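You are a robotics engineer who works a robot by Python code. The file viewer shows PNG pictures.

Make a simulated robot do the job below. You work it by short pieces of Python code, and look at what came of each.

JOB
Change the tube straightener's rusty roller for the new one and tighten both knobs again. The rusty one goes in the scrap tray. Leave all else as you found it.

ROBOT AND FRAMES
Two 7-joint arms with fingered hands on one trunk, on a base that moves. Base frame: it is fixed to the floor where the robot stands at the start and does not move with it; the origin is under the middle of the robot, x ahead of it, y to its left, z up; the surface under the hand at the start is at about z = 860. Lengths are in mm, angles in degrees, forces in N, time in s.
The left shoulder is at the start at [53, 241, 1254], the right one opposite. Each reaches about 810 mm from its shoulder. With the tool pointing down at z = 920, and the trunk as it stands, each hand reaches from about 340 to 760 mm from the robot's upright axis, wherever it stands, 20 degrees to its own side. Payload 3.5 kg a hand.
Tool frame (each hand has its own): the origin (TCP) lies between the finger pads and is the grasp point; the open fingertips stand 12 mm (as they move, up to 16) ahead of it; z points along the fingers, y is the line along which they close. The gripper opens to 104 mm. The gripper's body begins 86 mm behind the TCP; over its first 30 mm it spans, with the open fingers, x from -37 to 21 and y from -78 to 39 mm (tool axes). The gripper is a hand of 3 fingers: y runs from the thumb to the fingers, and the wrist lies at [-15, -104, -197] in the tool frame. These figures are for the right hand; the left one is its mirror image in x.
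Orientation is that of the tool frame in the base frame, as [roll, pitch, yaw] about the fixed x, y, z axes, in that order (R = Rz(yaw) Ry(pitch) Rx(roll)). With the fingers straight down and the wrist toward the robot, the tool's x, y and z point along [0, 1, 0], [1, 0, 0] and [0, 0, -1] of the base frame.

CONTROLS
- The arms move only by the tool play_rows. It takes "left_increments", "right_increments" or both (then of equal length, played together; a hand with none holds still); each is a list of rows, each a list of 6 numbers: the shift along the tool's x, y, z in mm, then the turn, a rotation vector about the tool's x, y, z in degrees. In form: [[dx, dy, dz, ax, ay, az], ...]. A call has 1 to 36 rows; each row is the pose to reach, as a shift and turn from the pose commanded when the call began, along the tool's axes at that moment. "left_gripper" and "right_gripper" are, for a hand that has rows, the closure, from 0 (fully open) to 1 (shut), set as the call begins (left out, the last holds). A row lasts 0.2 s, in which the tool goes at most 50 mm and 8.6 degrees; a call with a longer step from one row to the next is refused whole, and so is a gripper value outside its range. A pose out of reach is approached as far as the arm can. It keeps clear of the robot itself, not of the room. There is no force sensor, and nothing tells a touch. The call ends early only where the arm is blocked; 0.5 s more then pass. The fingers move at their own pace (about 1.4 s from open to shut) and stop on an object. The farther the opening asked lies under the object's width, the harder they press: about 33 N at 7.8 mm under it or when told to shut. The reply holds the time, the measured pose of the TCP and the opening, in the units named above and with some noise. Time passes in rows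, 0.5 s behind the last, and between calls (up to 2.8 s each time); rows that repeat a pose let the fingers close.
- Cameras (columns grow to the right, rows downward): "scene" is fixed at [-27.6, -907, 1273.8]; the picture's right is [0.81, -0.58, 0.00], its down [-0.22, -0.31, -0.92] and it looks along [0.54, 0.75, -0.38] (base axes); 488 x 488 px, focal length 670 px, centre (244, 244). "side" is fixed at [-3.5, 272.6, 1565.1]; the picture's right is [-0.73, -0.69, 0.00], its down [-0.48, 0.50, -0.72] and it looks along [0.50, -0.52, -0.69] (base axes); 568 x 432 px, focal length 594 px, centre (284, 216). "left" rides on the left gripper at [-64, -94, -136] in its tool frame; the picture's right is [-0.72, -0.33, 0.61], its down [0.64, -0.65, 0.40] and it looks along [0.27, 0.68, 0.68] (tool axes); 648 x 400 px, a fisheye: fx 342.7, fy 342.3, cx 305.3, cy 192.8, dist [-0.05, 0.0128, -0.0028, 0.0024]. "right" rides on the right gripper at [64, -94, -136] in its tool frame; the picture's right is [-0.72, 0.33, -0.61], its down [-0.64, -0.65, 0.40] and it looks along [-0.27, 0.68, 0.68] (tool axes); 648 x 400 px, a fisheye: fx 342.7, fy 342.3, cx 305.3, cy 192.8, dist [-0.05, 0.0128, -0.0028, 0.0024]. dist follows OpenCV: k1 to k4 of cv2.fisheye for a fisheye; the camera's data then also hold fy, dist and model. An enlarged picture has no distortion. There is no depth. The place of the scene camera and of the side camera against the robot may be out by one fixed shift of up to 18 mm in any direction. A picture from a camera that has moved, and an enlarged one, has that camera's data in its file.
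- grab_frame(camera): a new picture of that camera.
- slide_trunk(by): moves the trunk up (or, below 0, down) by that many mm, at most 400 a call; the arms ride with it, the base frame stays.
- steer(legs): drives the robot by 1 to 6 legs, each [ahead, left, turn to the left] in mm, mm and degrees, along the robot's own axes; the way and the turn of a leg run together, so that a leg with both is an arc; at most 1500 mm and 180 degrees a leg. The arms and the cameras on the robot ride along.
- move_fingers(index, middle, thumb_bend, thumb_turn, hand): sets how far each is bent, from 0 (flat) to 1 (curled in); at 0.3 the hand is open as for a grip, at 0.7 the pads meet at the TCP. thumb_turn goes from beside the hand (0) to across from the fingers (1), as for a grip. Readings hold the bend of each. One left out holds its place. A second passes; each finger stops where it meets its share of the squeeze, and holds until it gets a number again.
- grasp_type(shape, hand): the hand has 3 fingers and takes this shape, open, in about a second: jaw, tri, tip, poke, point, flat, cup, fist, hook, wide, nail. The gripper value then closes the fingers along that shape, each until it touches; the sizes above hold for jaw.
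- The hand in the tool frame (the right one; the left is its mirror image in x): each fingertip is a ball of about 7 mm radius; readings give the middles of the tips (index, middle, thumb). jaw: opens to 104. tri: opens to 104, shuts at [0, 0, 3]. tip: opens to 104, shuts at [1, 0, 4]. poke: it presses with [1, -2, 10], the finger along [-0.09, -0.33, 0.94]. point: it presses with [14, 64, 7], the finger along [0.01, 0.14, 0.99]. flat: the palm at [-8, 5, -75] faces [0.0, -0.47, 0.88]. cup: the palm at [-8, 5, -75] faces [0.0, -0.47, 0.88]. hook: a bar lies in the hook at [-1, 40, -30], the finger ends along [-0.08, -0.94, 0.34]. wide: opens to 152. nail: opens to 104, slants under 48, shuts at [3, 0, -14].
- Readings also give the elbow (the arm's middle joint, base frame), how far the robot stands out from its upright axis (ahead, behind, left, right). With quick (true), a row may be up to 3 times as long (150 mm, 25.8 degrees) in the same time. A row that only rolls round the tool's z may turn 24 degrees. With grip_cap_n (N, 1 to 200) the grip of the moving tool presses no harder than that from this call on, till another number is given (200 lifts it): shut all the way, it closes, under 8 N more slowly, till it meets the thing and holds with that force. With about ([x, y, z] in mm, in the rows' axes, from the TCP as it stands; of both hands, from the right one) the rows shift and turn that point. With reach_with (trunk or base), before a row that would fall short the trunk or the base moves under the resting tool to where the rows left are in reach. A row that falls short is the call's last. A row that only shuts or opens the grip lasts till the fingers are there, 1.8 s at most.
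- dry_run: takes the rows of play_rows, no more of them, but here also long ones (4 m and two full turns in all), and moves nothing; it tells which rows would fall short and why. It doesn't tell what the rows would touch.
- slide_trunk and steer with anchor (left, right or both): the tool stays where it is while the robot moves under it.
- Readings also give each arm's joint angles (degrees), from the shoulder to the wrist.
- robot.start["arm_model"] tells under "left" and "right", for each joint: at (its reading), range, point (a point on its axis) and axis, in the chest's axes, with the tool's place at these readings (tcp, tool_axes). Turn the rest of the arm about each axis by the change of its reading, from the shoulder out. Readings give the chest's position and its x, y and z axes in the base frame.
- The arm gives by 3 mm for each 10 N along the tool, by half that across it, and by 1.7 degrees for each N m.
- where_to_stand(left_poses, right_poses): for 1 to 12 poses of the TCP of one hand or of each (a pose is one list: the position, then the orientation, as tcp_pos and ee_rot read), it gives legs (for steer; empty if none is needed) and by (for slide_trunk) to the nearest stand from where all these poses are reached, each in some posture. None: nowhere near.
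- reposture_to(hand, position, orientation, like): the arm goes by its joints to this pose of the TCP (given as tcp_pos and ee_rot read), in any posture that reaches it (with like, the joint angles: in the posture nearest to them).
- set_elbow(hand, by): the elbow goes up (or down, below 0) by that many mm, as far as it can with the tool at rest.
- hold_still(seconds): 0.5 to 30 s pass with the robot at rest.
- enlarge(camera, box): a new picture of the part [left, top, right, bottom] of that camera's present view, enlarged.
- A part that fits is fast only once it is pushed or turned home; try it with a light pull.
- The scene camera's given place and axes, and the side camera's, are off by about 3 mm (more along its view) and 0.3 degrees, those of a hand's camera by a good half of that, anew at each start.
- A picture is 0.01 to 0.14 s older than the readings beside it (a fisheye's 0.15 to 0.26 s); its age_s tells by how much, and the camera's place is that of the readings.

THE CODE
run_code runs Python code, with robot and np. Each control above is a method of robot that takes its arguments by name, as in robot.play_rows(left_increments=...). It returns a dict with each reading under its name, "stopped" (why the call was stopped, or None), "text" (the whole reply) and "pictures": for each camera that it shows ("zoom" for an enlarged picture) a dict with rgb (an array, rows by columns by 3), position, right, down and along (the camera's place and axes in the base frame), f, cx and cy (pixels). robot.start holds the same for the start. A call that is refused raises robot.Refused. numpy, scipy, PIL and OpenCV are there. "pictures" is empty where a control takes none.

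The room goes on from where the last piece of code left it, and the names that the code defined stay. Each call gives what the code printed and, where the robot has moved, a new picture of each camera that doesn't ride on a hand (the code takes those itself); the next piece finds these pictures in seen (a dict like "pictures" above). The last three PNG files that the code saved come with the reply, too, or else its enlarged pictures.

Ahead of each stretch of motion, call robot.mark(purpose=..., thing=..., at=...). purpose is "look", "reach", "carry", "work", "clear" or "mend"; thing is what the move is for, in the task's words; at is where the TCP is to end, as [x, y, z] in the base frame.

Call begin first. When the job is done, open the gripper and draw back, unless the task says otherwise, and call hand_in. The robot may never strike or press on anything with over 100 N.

Request:
begin()

```text
The code runs in /workdir/runs/start0.
t: 0.0
left_tcp_pos: [471.1, -34.8, 1194.5]
left_ee_rot: [-180.0, 0.0, 90.1]
left_grip_width: 103.8
left_shape: jaw
left_bend: [0.3, 0.3, 0.3, 0.97]
left_fingertips: [[-5.7, 57.7, 3.5], [10.6, 59.1, 4.5], [0.3, -60.1, 2.2]]
left_joint angles: [93.0, 1.8, -60.9, 96.1, 49.3, -115.2, 74.3]
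left_elbow: [354.3, 220.7, 1255.3]
right_tcp_pos: [378.3, -447.3, 1079.6]
right_ee_rot: [180.0, 0.1, 90.1]
right_grip_width: 103.6
right_shape: jaw
right_bend: [0.3, 0.3, 0.3, 0.97]
right_fingertips: [[5.7, 57.0, 2.6], [-10.4, 58.6, 4.4], [0.7, -59.0, 1.4]]
right_joint angles: [-15.1, 65.4, 42.2, 126.2, 69.1, -84.1, 18.2]
right_elbow: [33.6, -522.3, 1146.6]
trunk travel left (down, up): [-350.0, 404.0]
robot x, y, heading: [-1.1, 1.0, -0.2]
stands out: [548.0, 240.0, 306.0, 592.0]
chest position: [33.6, -0.1, 1256.2]
chest axes: [[0.9959, 0.0, -0.0909], [0.0, 1.0, 0.0], [0.0909, 0.0, 0.9959]]
at 0 s; pictures: scene, side
```

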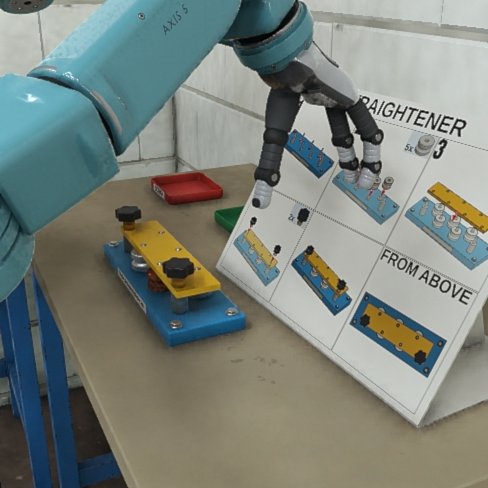

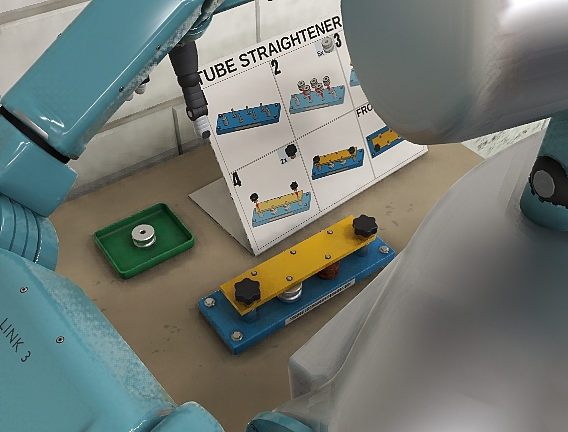

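```python
from PIL import Image
import cv2, json
print(robot.start.keys())
print(robot.start['arm_model'])
def save(p,name,scale=1):
    im=Image.fromarray(np.asarray(p['rgb']).astype(np.uint8))
    if scale!=1: im=im.resize((int(im.width*scale),int(im.height*scale)),Image.LANCZOS)
    im.save(name)
L0=robot.grab_frame(camera='left')['pictures']
R0=robot.grab_frame(camera='right')['pictures']
print(L0.keys(), {k:v for k,v in L0['left'].items() if k!='rgb'})
save(L0['left'],'l.png',2); save(R0['right'],'r.png',2)
z=robot.enlarge(camera='side',box=[185,195,405,365])['pictures']['zoom']
print({k:v for k,v in z.items() if k!='rgb'}, z['rgb'].shape)
save(z,'z.png')
zside0=z
```

```text
dict_keys(['stopped', 'text', 't', 'left_tcp_pos', 'left_ee_rot', 'left_grip_width', 'left_shape', 'left_bend', 'left_fingertips', 'left_joint angles', 'left_elbow', 'right_tcp_pos', 'right_ee_rot', 'right_grip_width', 'right_shape', 'right_bend', 'right_fingertips', 'right_joint angles', 'right_elbow', 'trunk travel left (down, up)', 'robot x, y, heading', 'stands out', 'chest position', 'chest axes', 'pictures', 'arm_model'])
{'left': {'at': [93.0, 1.79, -60.9, 96.08, 49.32, -115.17, 74.34], 'range': [[-66.0, 170.0], [-23.0, 147.0], [-147.0, 147.0], [2.0, 144.0], [-164.0, 164.0], [-115.0, 115.0], [-172.0, 172.0]], 'point': [[20.0, 173.5, 0.0], [20.0, 240.5, 0.0], [110.3, 243.3, 4.7], [321.1, 224.8, 29.8], [340.4, 145.4, 75.4], [320.7, -19.6, 166.1], [357.6, -19.6, 125.3]], 'axis': [[0.0, -1.0, 0.0], [-0.0524, 0.0, 0.9986], [-0.9981, -0.0312, -0.0524], [0.0609, -0.4861, -0.8718], [0.1039, 0.8717, -0.4788], [-0.7131, -0.2703, -0.6468], [-0.6717, -0.0009, 0.7409]], 'slides': [False, False, False, False, False, False, False], 'tcp': [442.6, -34.5, -20.9], 'tool_axes': [[-0.0009, 1.0, 0.0004], [0.9959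, 0.0009, 0.0905], [0.0905, 0.0005, -0.9959]]}, 'right': {'at': [-15.06, 65.42, 42.17, 126.22, 69.1, -84.06, 18.21], 'range': [[-66.0, 170.0], [-23.0, 147.0], [-147.0, 147.0], [2.0, 144.0], [-164.0, 164.0], [-115.0, 115.0], [-172.0, 172.0]], 'point': [[20.0, -173.5, 0.0], [20.0, -240.5, 0.0], [10.2, -322.8, -36.3], [12.5, -522.8, -109.7], [93.4, -520.8, -62.6], [239.0, -461.8, 42.9], [276.0, -461.8, 2.2]], 'axis': [[0.0, -1.0, 0.0], [-0.9657, 0.0, 0.2598], [-0.1081, -0.9094, -0.4017], [-0.4732, -0.3083, 0.8253], [0.7692, 0.312, 0.5576], [0.2323, -0.9495, 0.2108], [0.6717, -0.0001, -0.7408]], 'slides': [False, False, False, False, False, False, False], 'tcp': [360.9, -446.7, -144.1], 'tool_axes': [[-0.0009, 1.0, -0.001], [0.9959, 0.001, 0.0906], [0.0906, -0.0009, -0.9959]]}}
dict_keys(['left']) {'position': array([ 378.5,  -98.4, 1329.6]), 'right': array([-0.3269, -0.7188, -0.6136]), 'down': array([-0.6536,  0.6409, -0.4026]), 'along': array([ 0.6826,  0.2694, -0.6794]), 'f': 342.7, 'cx': 305.3, 'cy': 192.8, 'fy': 342.3, 'dist': array([-0.05  ,  0.0128, -0.0028,  0.0024]), 'model': 'fisheye', 'age_s': 0.2}
{'position': array([  -3.5,  272.6, 1565.1]), 'right': array([-0.7262, -0.6875,  0.    ]), 'down': array([-0.4766,  0.5034, -0.7208]), 'along': array([ 0.4955, -0.5234, -0.6932]), 'f': 1508.1, 'cx': 256.0, 'cy': 53.4, 'age_s': 0.049} (432, 568, 3)
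at 0 s; pictures: l.png, r.png, z.png
```

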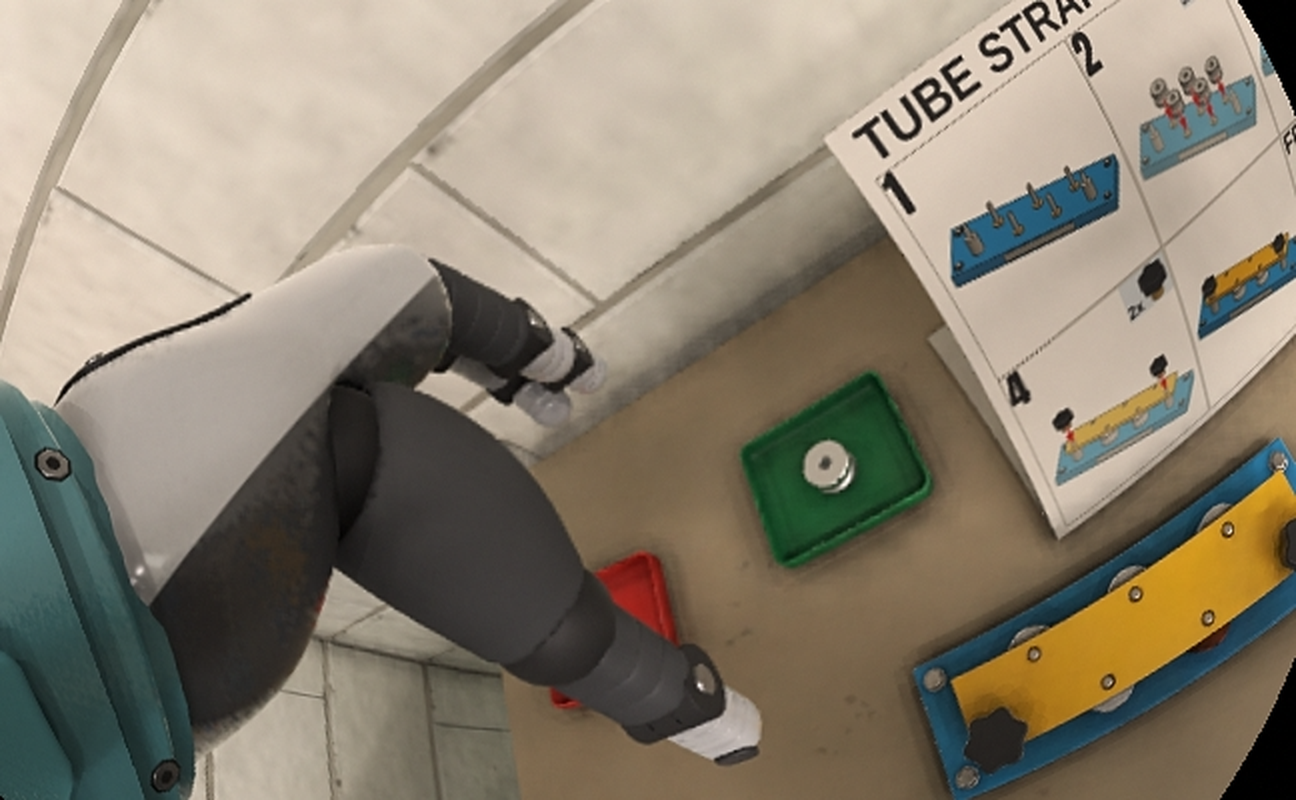

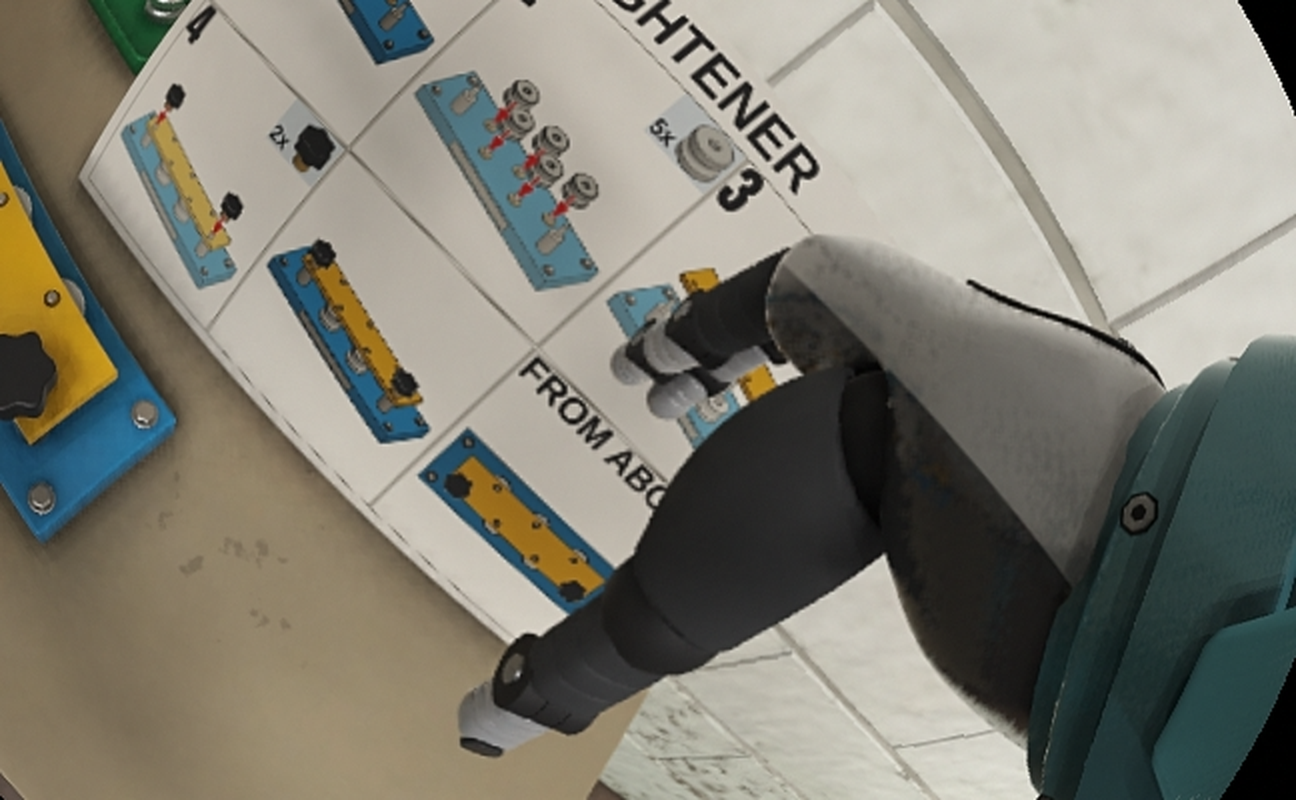

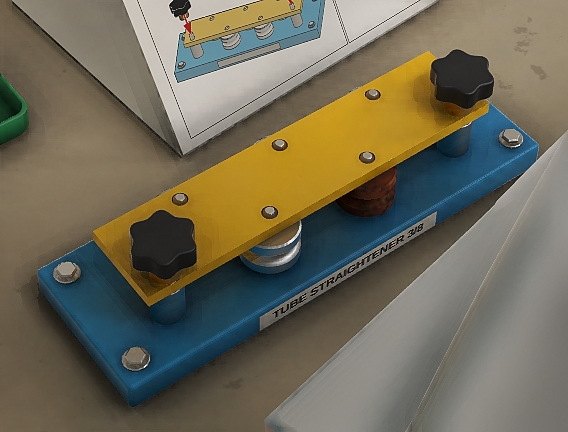

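```python
def zoom(cam,box,name,scale=2):
    z=robot.enlarge(camera=cam,box=box)['pictures']['zoom']
    save(z,name,scale); return z
zs1=zoom('scene',[90,190,260,360],'a.png')
zs2=zoom('scene',[210,110,488,388],'b.png')
zs3=zoom('side',[220,140,340,240],'c.png')
```

```text
at 0 s; pictures: a.png, b.png, c.png
```

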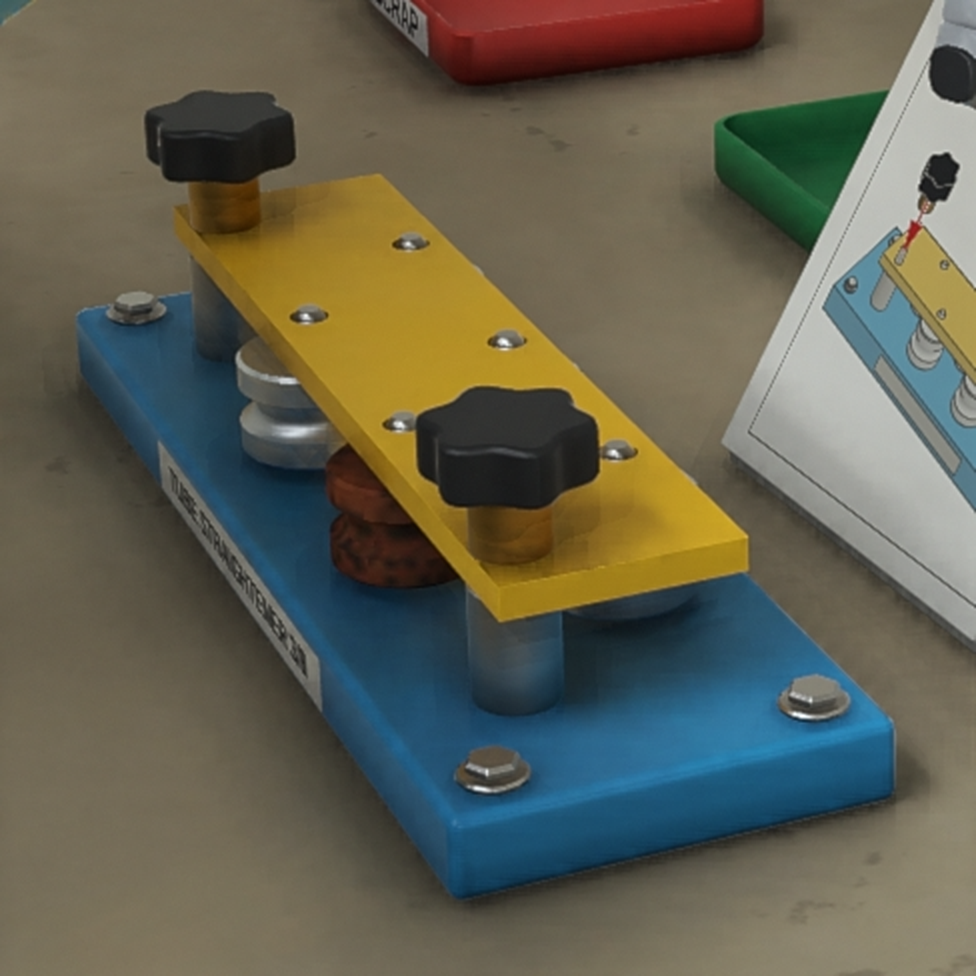

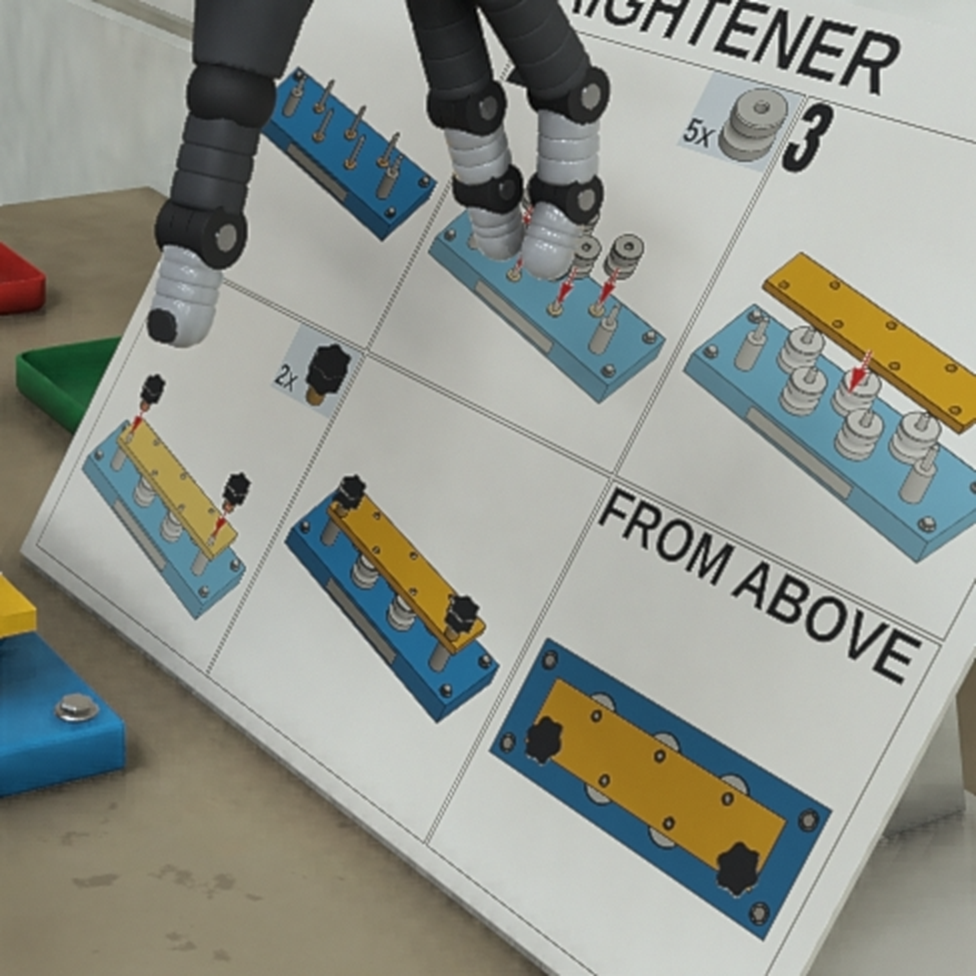

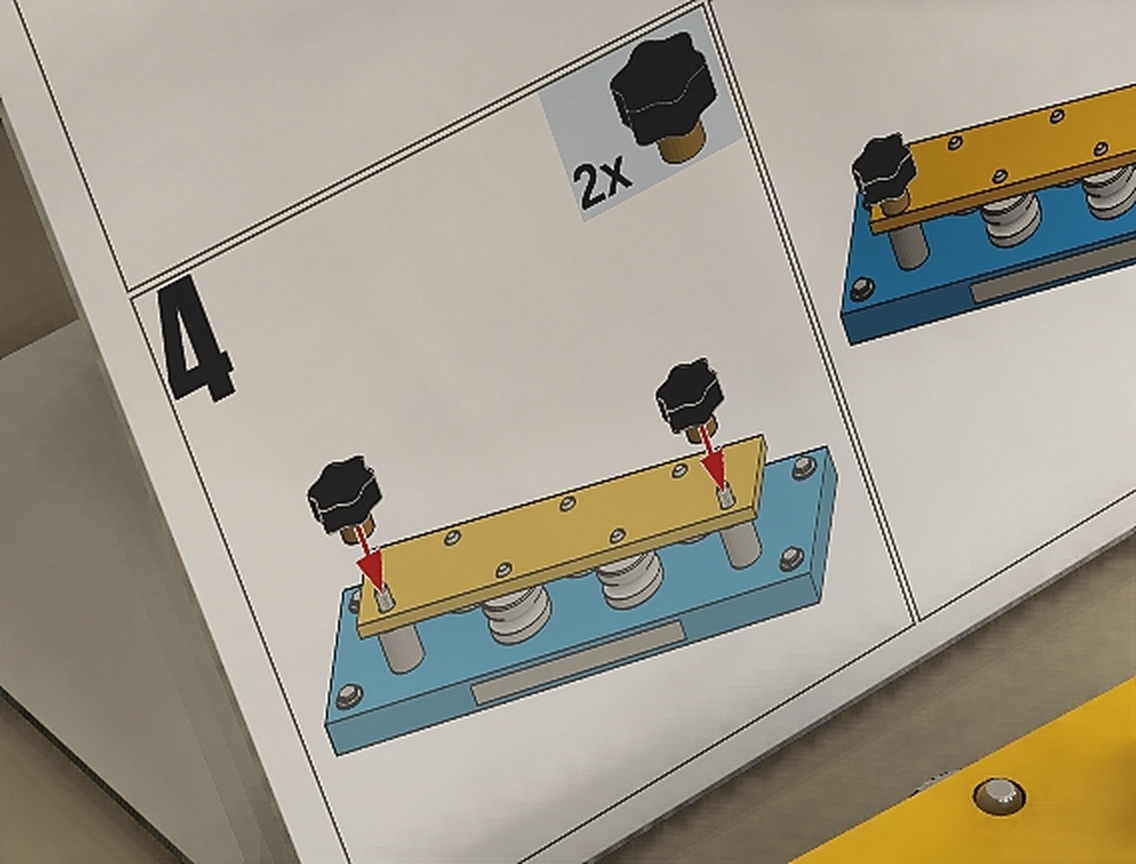

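```python
zl1=zoom('left',[440,200,648,400],'a.png')
print({k:v for k,v in zl1.items() if k!='rgb'}, zl1['rgb'].shape)
zr1=zoom('right',[0,40,160,290],'b.png')
print({k:v for k,v in zr1.items() if k!='rgb'}, zr1['rgb'].shape)
save(zside0,'c.png',2)
print({k:v for k,v in zs1.items() if k!='rgb'}, zs1['rgb'].shape)
```

```text
{'position': array([ 378.5,  -98.4, 1329.6]), 'right': array([-0.3269, -0.7188, -0.6136]), 'down': array([-0.6536,  0.6409, -0.4026]), 'along': array([ 0.6826,  0.2694, -0.6794]), 'f': 305.4, 'cx': -7.0, 'cy': -7.0, 'age_s': 0.2} (648, 648, 3)
{'position': array([ 284.4, -382.8, 1215.2]), 'right': array([ 0.3276, -0.7186,  0.6135]), 'down': array([-0.6525, -0.6416, -0.4031]), 'along': array([ 0.6833, -0.2683, -0.6791]), 'f': 539.4, 'cx': 855.2, 'cy': 408.8, 'age_s': 0.224} (648, 648, 3)
{'position': array([ -27.6, -907. , 1273.8]), 'right': array([ 0.8141, -0.5808,  0.    ]), 'down': array([-0.222 , -0.3112, -0.9241]), 'along': array([ 0.5367,  0.7523, -0.3822]), 'f': 1924.4, 'cx': 442.1, 'cy': 155.0, 'age_s': 0.017} (488, 488, 3)
at 0 s; pictures: a.png, b.png, c.png
```

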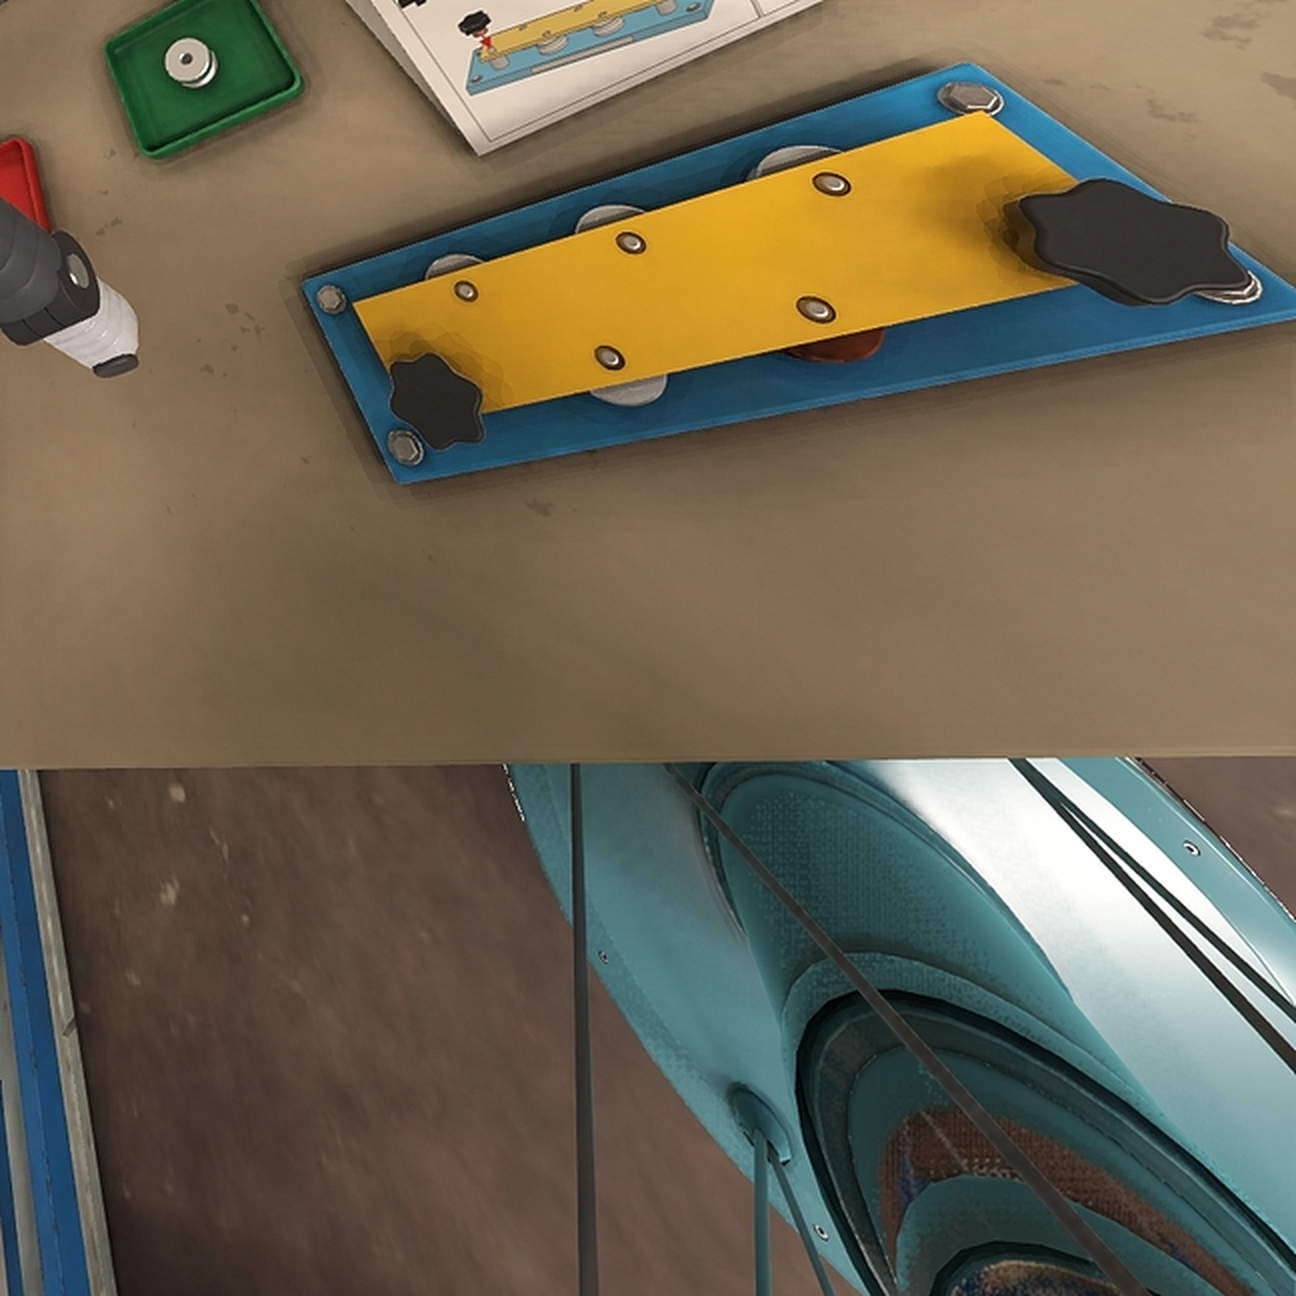

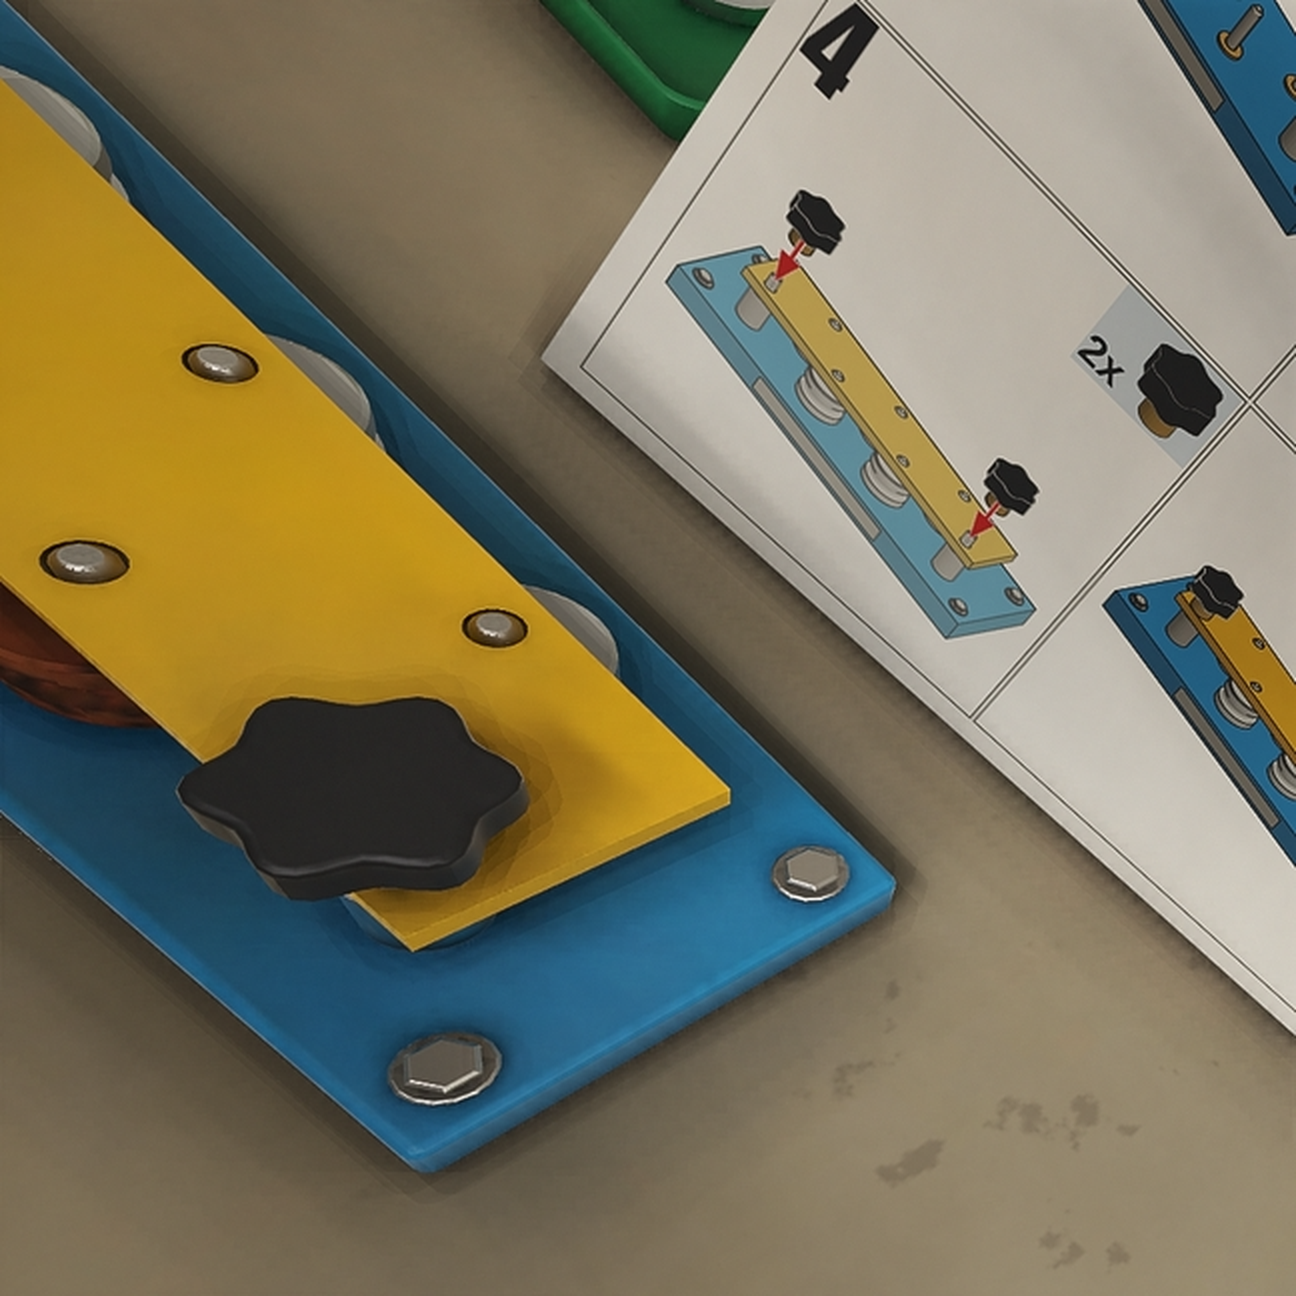

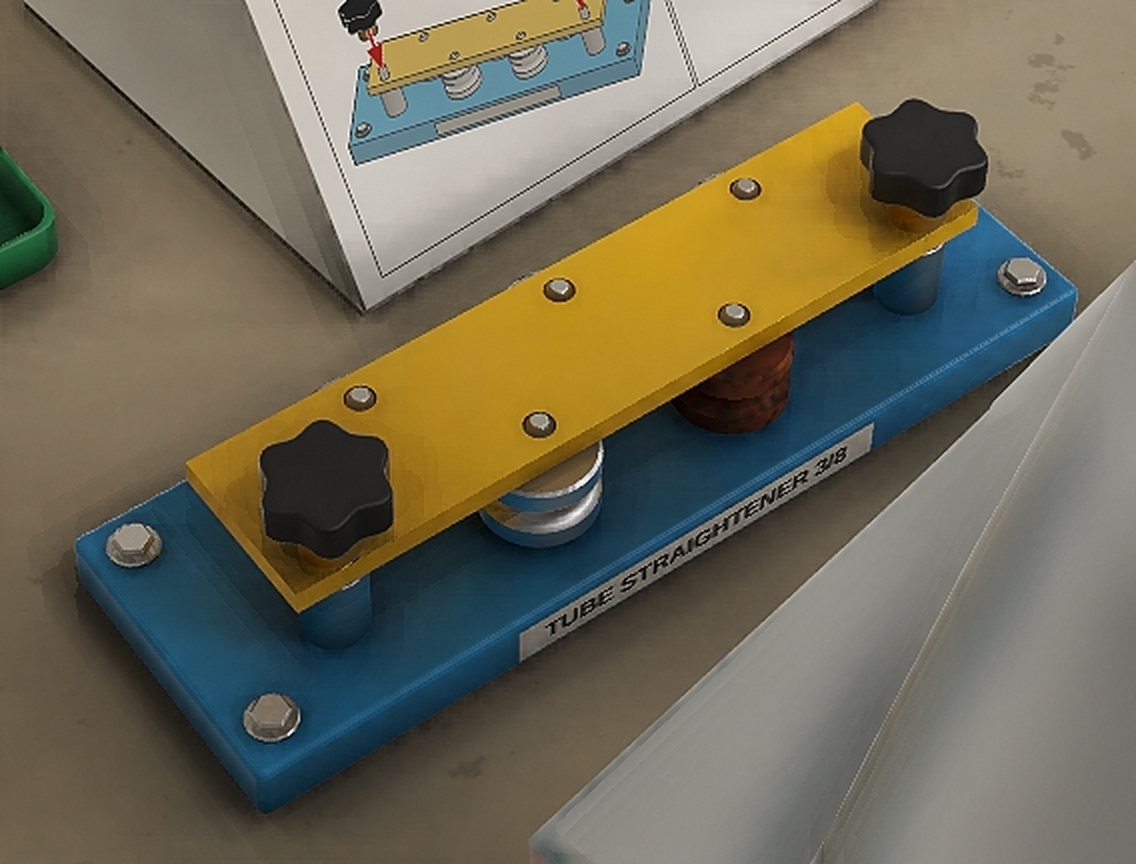

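```python
from scipy.spatial.transform import Rotation as Rot
from scipy.optimize import least_squares
np.set_printoptions(precision=2,suppress=True,linewidth=160)
def camR(p):
    M=np.array([p['right'],p['down'],p['along']],float).T
    U,_,Vt=np.linalg.svd(M); return U@Vt
def proj(p,X,corr=None):
    R=camR(p); c=np.array(p['position'],float)
    if corr is not None:
        c=c+corr[:3]; R=Rot.from_rotvec(np.radians(corr[3:])).as_matrix()@R
    Y=(np.atleast_2d(X)-c)@R
    if p.get('model')=='fisheye':
        r=np.hypot(Y[:,0],Y[:,1]); th=np.arctan2(r,Y[:,2]); k=p['dist']
        td=th*(1+k[0]*th**2+k[1]*th**4+k[2]*th**6+k[3]*th**8)
        uv=np.c_[p['f']*td*Y[:,0]/r+p['cx'],p['fy']*td*Y[:,1]/r+p['cy']]
    else:
        uv=np.c_[p['f']*Y[:,0]/Y[:,2]+p['cx'],p['f']*Y[:,1]/Y[:,2]+p['cy']]
    return uv if np.ndim(X)>1 else uv[0]
def ray(p,uv,corr=None):
    R=camR(p); c=np.array(p['position'],float)
    if corr is not None:
        c=c+corr[:3]; R=Rot.from_rotvec(np.radians(corr[3:])).as_matrix()@R
    if p.get('model')=='fisheye':
        x=(uv[0]-p['cx'])/p['f']; y=(uv[1]-p['cy'])/p['fy']; td=np.hypot(x,y); th=td; k=p['dist']
        for _ in range(20): th=td/(1+k[0]*th**2+k[1]*th**4+k[2]*th**6+k[3]*th**8)
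        d=np.array([np.sin(th)*x/td,np.sin(th)*y/td,np.cos(th)])
    else:
        d=np.array([(uv[0]-p['cx'])/p['f'],(uv[1]-p['cy'])/p['f'],1.]); d/=np.linalg.norm(d)
    return c,R@d
def onz(p,uv,z,corr=None):
    c,d=ray(p,uv,corr); return c+d*(z-c[2])/d[2]
def tri(rs):
    A=np.zeros((3,3)); b=np.zeros(3)
    for c,d in rs:
        P=np.eye(3)-np.outer(d,d); A+=P; b+=P@c
    X=np.linalg.solve(A,b)
    return X,[np.linalg.norm(np.cross(X-c,d)) for c,d in rs]
obs={'scene':(zs1,dict(F1=(410.5,242.5),F2=(507,340),F3=(618.5,451),N1=(308.5,315),N2=(402,423),cFL=(379,174),cNL=(175,207),cNR=(500,587),cFR=(748,536),bNL=(136,299),bNR=(492,759),bFR=(815,686),KL=(220,112),KR=(507,419))),
'side':(zside0,dict(F1=(360,398),F2=(559,290),F3=(745,188),N1=(539,424),N2=(734,314),cFL=(186,466),cNL=(297,597),cFR=(858,102),cNR=(977,207),bFL=(133,541),bNL=(271,715),bNR=(1022,271),KL=(325,475),KR=(925,144))),
'left':(zl1,dict(F1=(465.5,291),F2=(631,242.5),F3=(832,184),N1=(609,357.5),N2=(816,309.5),cFL=(354,302),cFR=(986,112),bFL=(330,299),bNL=(404,448),bFR=(970,97),KL=(435,401),KR=(1135,240))),
'right':(zr1,dict(F2=(220,363),F3=(495,628),N2=(84,562),cFR=(730,793),cNR=(413,938),bNR=(443,1066),bFR=(812,869),KR=(350,783)))}
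names=sorted({n for _,o in obs.values() for n in o})
X0={}
for n in names:
    X,e=tri([ray(p,np.array(o[n])/2) for p,o in obs.values() if n in o]); X0[n]=X
    Xh=[ray(obs[k][0],np.array(obs[k][1][n])/2) for k in ('left','right') if n in obs[k][1]]
    print(n,X,np.array(e), tri(Xh) if len(Xh)==2 else '')
def res(v):
    sh=v[:3]; cs=v[3:27].reshape(4,6); P=v[27:].reshape(-1,3); r=[]
    r+=list(sh/10)
    for i,(k,(p,o)) in enumerate(obs.items()):
        c=cs[i].copy()
        s=(3,.3) if i<2 else (1.6,.16)
        r+=list(c[:3]/s[0]*1.5)+list(c[3:]/s[1]*1.5)
        if i<2: c[:3]+=sh
        for n,uv in o.items():
            r+=list((proj(p,P[names.index(n)],c)-np.array(uv)/2)/(0.8 if n[0] in 'FNc' else 1.5))
    return np.array(r)
s=least_squares(res,np.r_[np.zeros(27),np.concatenate([X0[n] for n in names])])
print(s.cost,s.x[:3],s.x[3:27].reshape(4,6))
P={n:s.x[27:].reshape(-1,3)[i] for i,n in enumerate(names)}
for n in names: print(n,P[n])
CS=s.x[3:27].reshape(4,6).copy(); CS[:2,:3]+=s.x[:3]
corr=dict(zip(obs,CS))
```

```text
F1 [406.42 -94.89 918.27] [4.   5.03 4.61] 
F2 [ 394.51 -163.73  917.27] [3.54 5.22 4.72 1.12] (array([ 396.74, -160.22,  911.92]), [np.float64(0.7280778693166275), np.float64(0.7280778693166998)])
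F3 [ 382.16 -232.44  916.76] [2.93 5.63 4.92 0.75] (array([ 383.87, -229.48,  911.15]), [np.float64(0.9240079749069097), np.float64(0.9240079749068985)])
KL [375.74 -53.88 947.69] [3.95 4.4  4.13] 
KR [ 338.38 -259.69  945.65] [2.64 5.36 4.39 0.52] (array([ 339.35, -257.17,  940.87]), [np.float64(0.5507150078093968), np.float64(0.5507150078092976)])
N1 [ 363.39 -122.26  917.84] [4.13 5.42 4.77] 
N2 [ 351.29 -191.13  916.91] [3.91 5.72 4.87 1.23] (array([ 353.04, -187.77,  911.33]), [np.float64(0.7007614565513578), np.float64(0.7007614565513681)])
bFL [434.06 -32.15 895.72] [2.67 2.67] 
bFR [ 388.65 -298.58  880.5 ] [0.68 1.07 1.51] (array([ 389.08, -299.01,  878.38]), [np.float64(1.0436207164169389), np.float64(1.0436207164169002)])
bNL [364.53 -19.33 887.21] [4.35 4.4  4.5 ] 
bNR [ 315.3  -290.75  887.06] [3.96 2.95 2.57] 
cFL [424.29 -46.37 917.93] [4.04 3.91 3.81] 
cFR [ 381.17 -285.34  916.25] [2.3  5.65 5.13 0.77] (array([ 382.68, -283.08,  910.05]), [np.float64(1.3259041450946116), np.float64(1.3259041450946631)])
cNL [367.9  -39.54 917.99] [3.32 3.32] 
cNR [ 326.51 -277.57  917.67] [3.84 2.52 2.33] 
15.275226986796559 [ 2.12  9.43 -4.57] [[ 1.02 -0.12 -0.81  0.04 -0.05 -0.3 ]
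 [-0.93  0.49  0.63 -0.03  0.05 -0.14]
 [ 0.15 -0.84  0.65 -0.09 -0.01  0.1 ]
 [-0.18  0.73 -0.6  -0.    0.03 -0.01]]
F1 [408.96 -92.38 913.14]
F2 [ 396.29 -161.24  913.14]
F3 [ 383.65 -230.44  913.03]
KL [378.36 -50.92 942.33]
KR [ 339.33 -257.79  942.38]
N1 [ 365.58 -119.92  913.12]
N2 [ 352.75 -188.87  913.03]
bFL [438.08 -29.61 881.5 ]
bFR [ 388.82 -299.4   881.86]
bNL [367.05 -15.93 882.03]
bNR [ 317.17 -286.54  881.85]
cFL [427.1  -42.97 912.48]
cFR [ 382.58 -283.78  912.91]
cNL [372.47 -32.95 912.34]
cNR [ 328.73 -273.43  912.3 ]
at 0 s; pictures: none, as the robot has not moved
```

```python
def ortho(p,z,x0,x1,y0,y1,s,corr=None,grid=20):
    # top view: up = +x, right = -y
    ys=np.arange(y1,y0,-1/s)-0.5/s; xs=np.arange(x1,x0,-1/s)-0.5/s
    Y,X=np.meshgrid(ys,xs)
    uv=proj(p,np.c_[X.ravel(),Y.ravel(),np.full(X.size,z)],corr).reshape(*X.shape,2).astype(np.float32)-0.5
    im=cv2.remap(np.asarray(p['rgb']).astype(np.uint8),uv[...,0],uv[...,1],cv2.INTER_CUBIC)
    im=np.ascontiguousarray(im)
    if grid:
        ov=im.copy()
        for x in np.arange(np.ceil(x0/grid)*grid,x1,grid):
            r=int((x1-x)*s); cv2.line(ov,(0,r),(im.shape[1],r),(255,255,255),1); cv2.putText(im,str(int(x)),(2,r-2),0,0.4,(255,0,255),1); cv2.putText(ov,str(int(x)),(2,r-2),0,0.4,(255,0,255),1)
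        for y in np.arange(np.ceil(y0/grid)*grid,y1,grid):
            c=int((y1-y)*s); cv2.line(ov,(c,0),(c,im.shape[0]),(255,255,255),1); cv2.putText(im,str(int(y)),(c+2,12),0,0.4,(255,0,255),1); cv2.putText(ov,str(int(y)),(c+2,12),0,0.4,(255,0,255),1)
        im=cv2.addWeighted(im,0.75,ov,0.25,0)
    return im
S0=robot.start['pictures']
a=ortho(L0['left'],860,150,800,-450,500,1.2,corr['left'],50)
b=ortho(S0['side'],860,150,800,-600,350,1.2,corr['side'],50)
c=ortho(S0['scene'],860,150,800,-700,450,1.1,corr['scene'],50)
Image.fromarray(a).save('a.png');Image.fromarray(b).save('b.png');Image.fromarray(c).save('c.png')
```

```text
at 0 s; pictures: a.png, b.png, c.png
```

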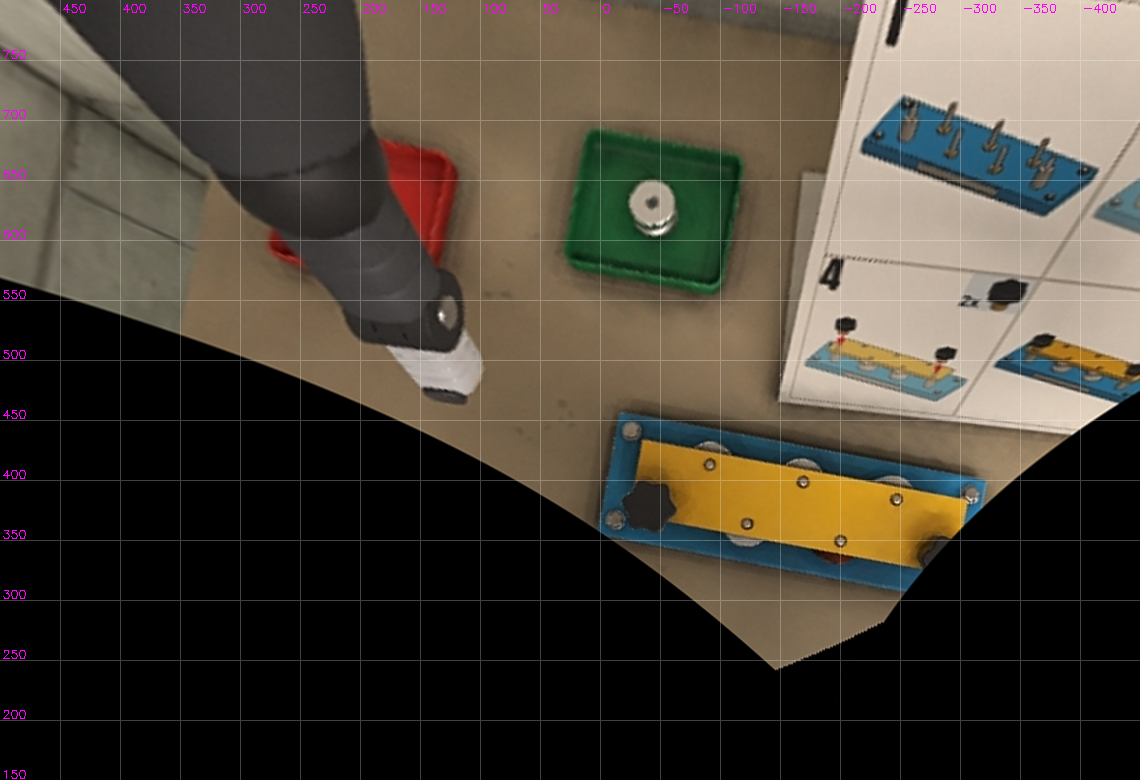

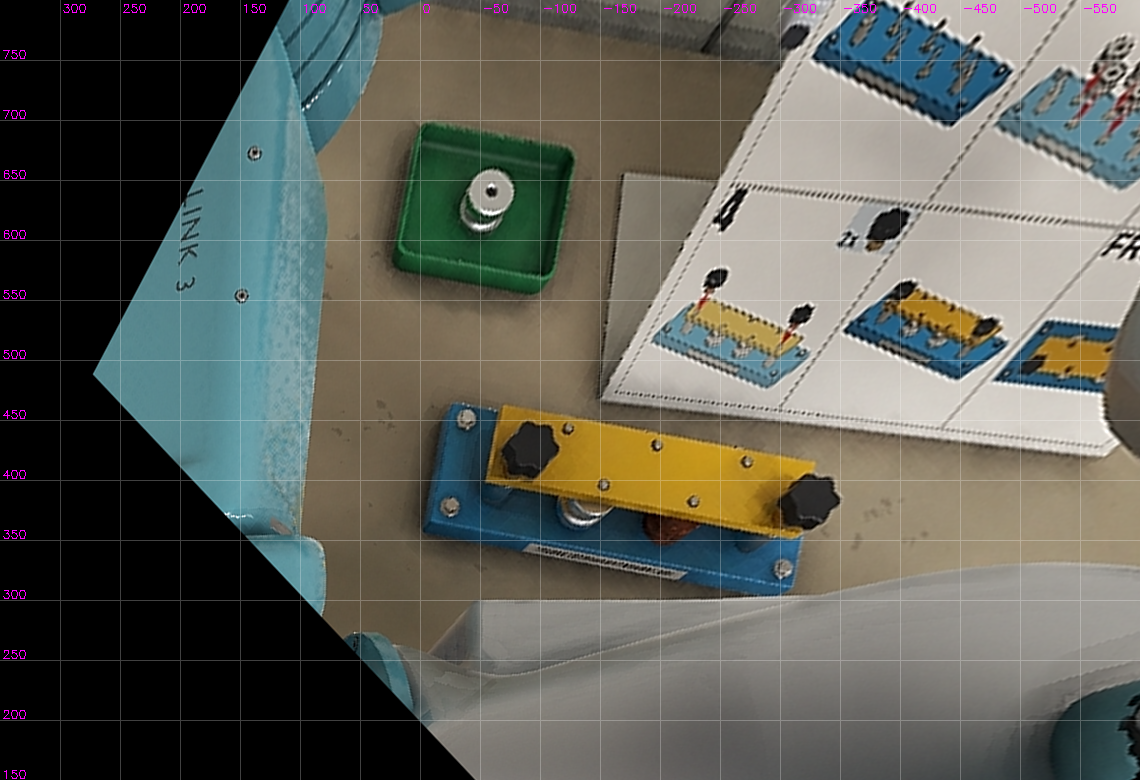

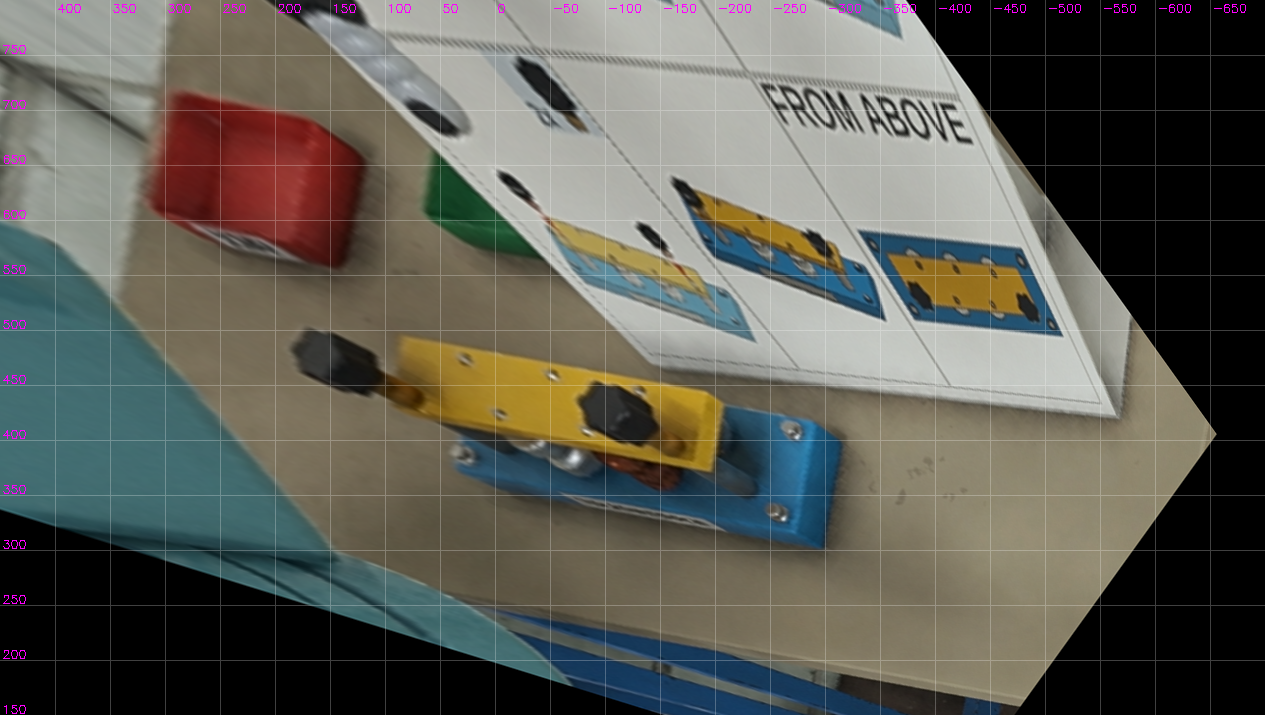

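```python
zg1=zoom('side',[115,205,175,265],'a.png')
zg2=zoom('left',[390,210,440,256],'b.png')
print({k:v for k,v in zg1.items() if k!='rgb'}); print({k:v for k,v in zg2.items() if k!='rgb'})
ims=[]
for n,pp,k in (('KL',zl1,'left'),('KL',zside0,'side'),('KR',zr1,'right'),('KR',zside0,'side')):
    c=P[n]; ims.append(ortho(pp,942.4,c[0]-30,c[0]+30,c[1]-30,c[1]+30,8,corr[k],10)[:480,:480])
Image.fromarray(np.vstack([np.hstack(ims[:2]),np.hstack(ims[2:])])).save('c.png')
print(tri([ray(L0['left'],(413,67.5),corr['left']),ray(S0['side'],(197,63),corr['side'])]))
```

```text
{'position': array([  -3.5,  272.6, 1565.1]), 'right': array([-0.73, -0.69,  0.  ]), 'down': array([-0.48,  0.5 , -0.72]), 'along': array([ 0.5 , -0.52, -0.69]), 'f': 4272.9, 'cx': 1284.8, 'cy': 79.2, 'age_s': 0.049}
{'position': array([ 378.5,  -98.4, 1329.6]), 'right': array([-0.33, -0.72, -0.61]), 'down': array([-0.65,  0.64, -0.4 ]), 'along': array([ 0.68,  0.27, -0.68]), 'f': 2417.3, 'cx': -494.8, 'cy': 20.9, 'age_s': 0.2}
(array([ 568.44, -153.88, 1162.18]), [np.float64(1.6130225912266198), np.float64(1.613022591226542)])
at 0 s; pictures: a.png, b.png, c.png
```

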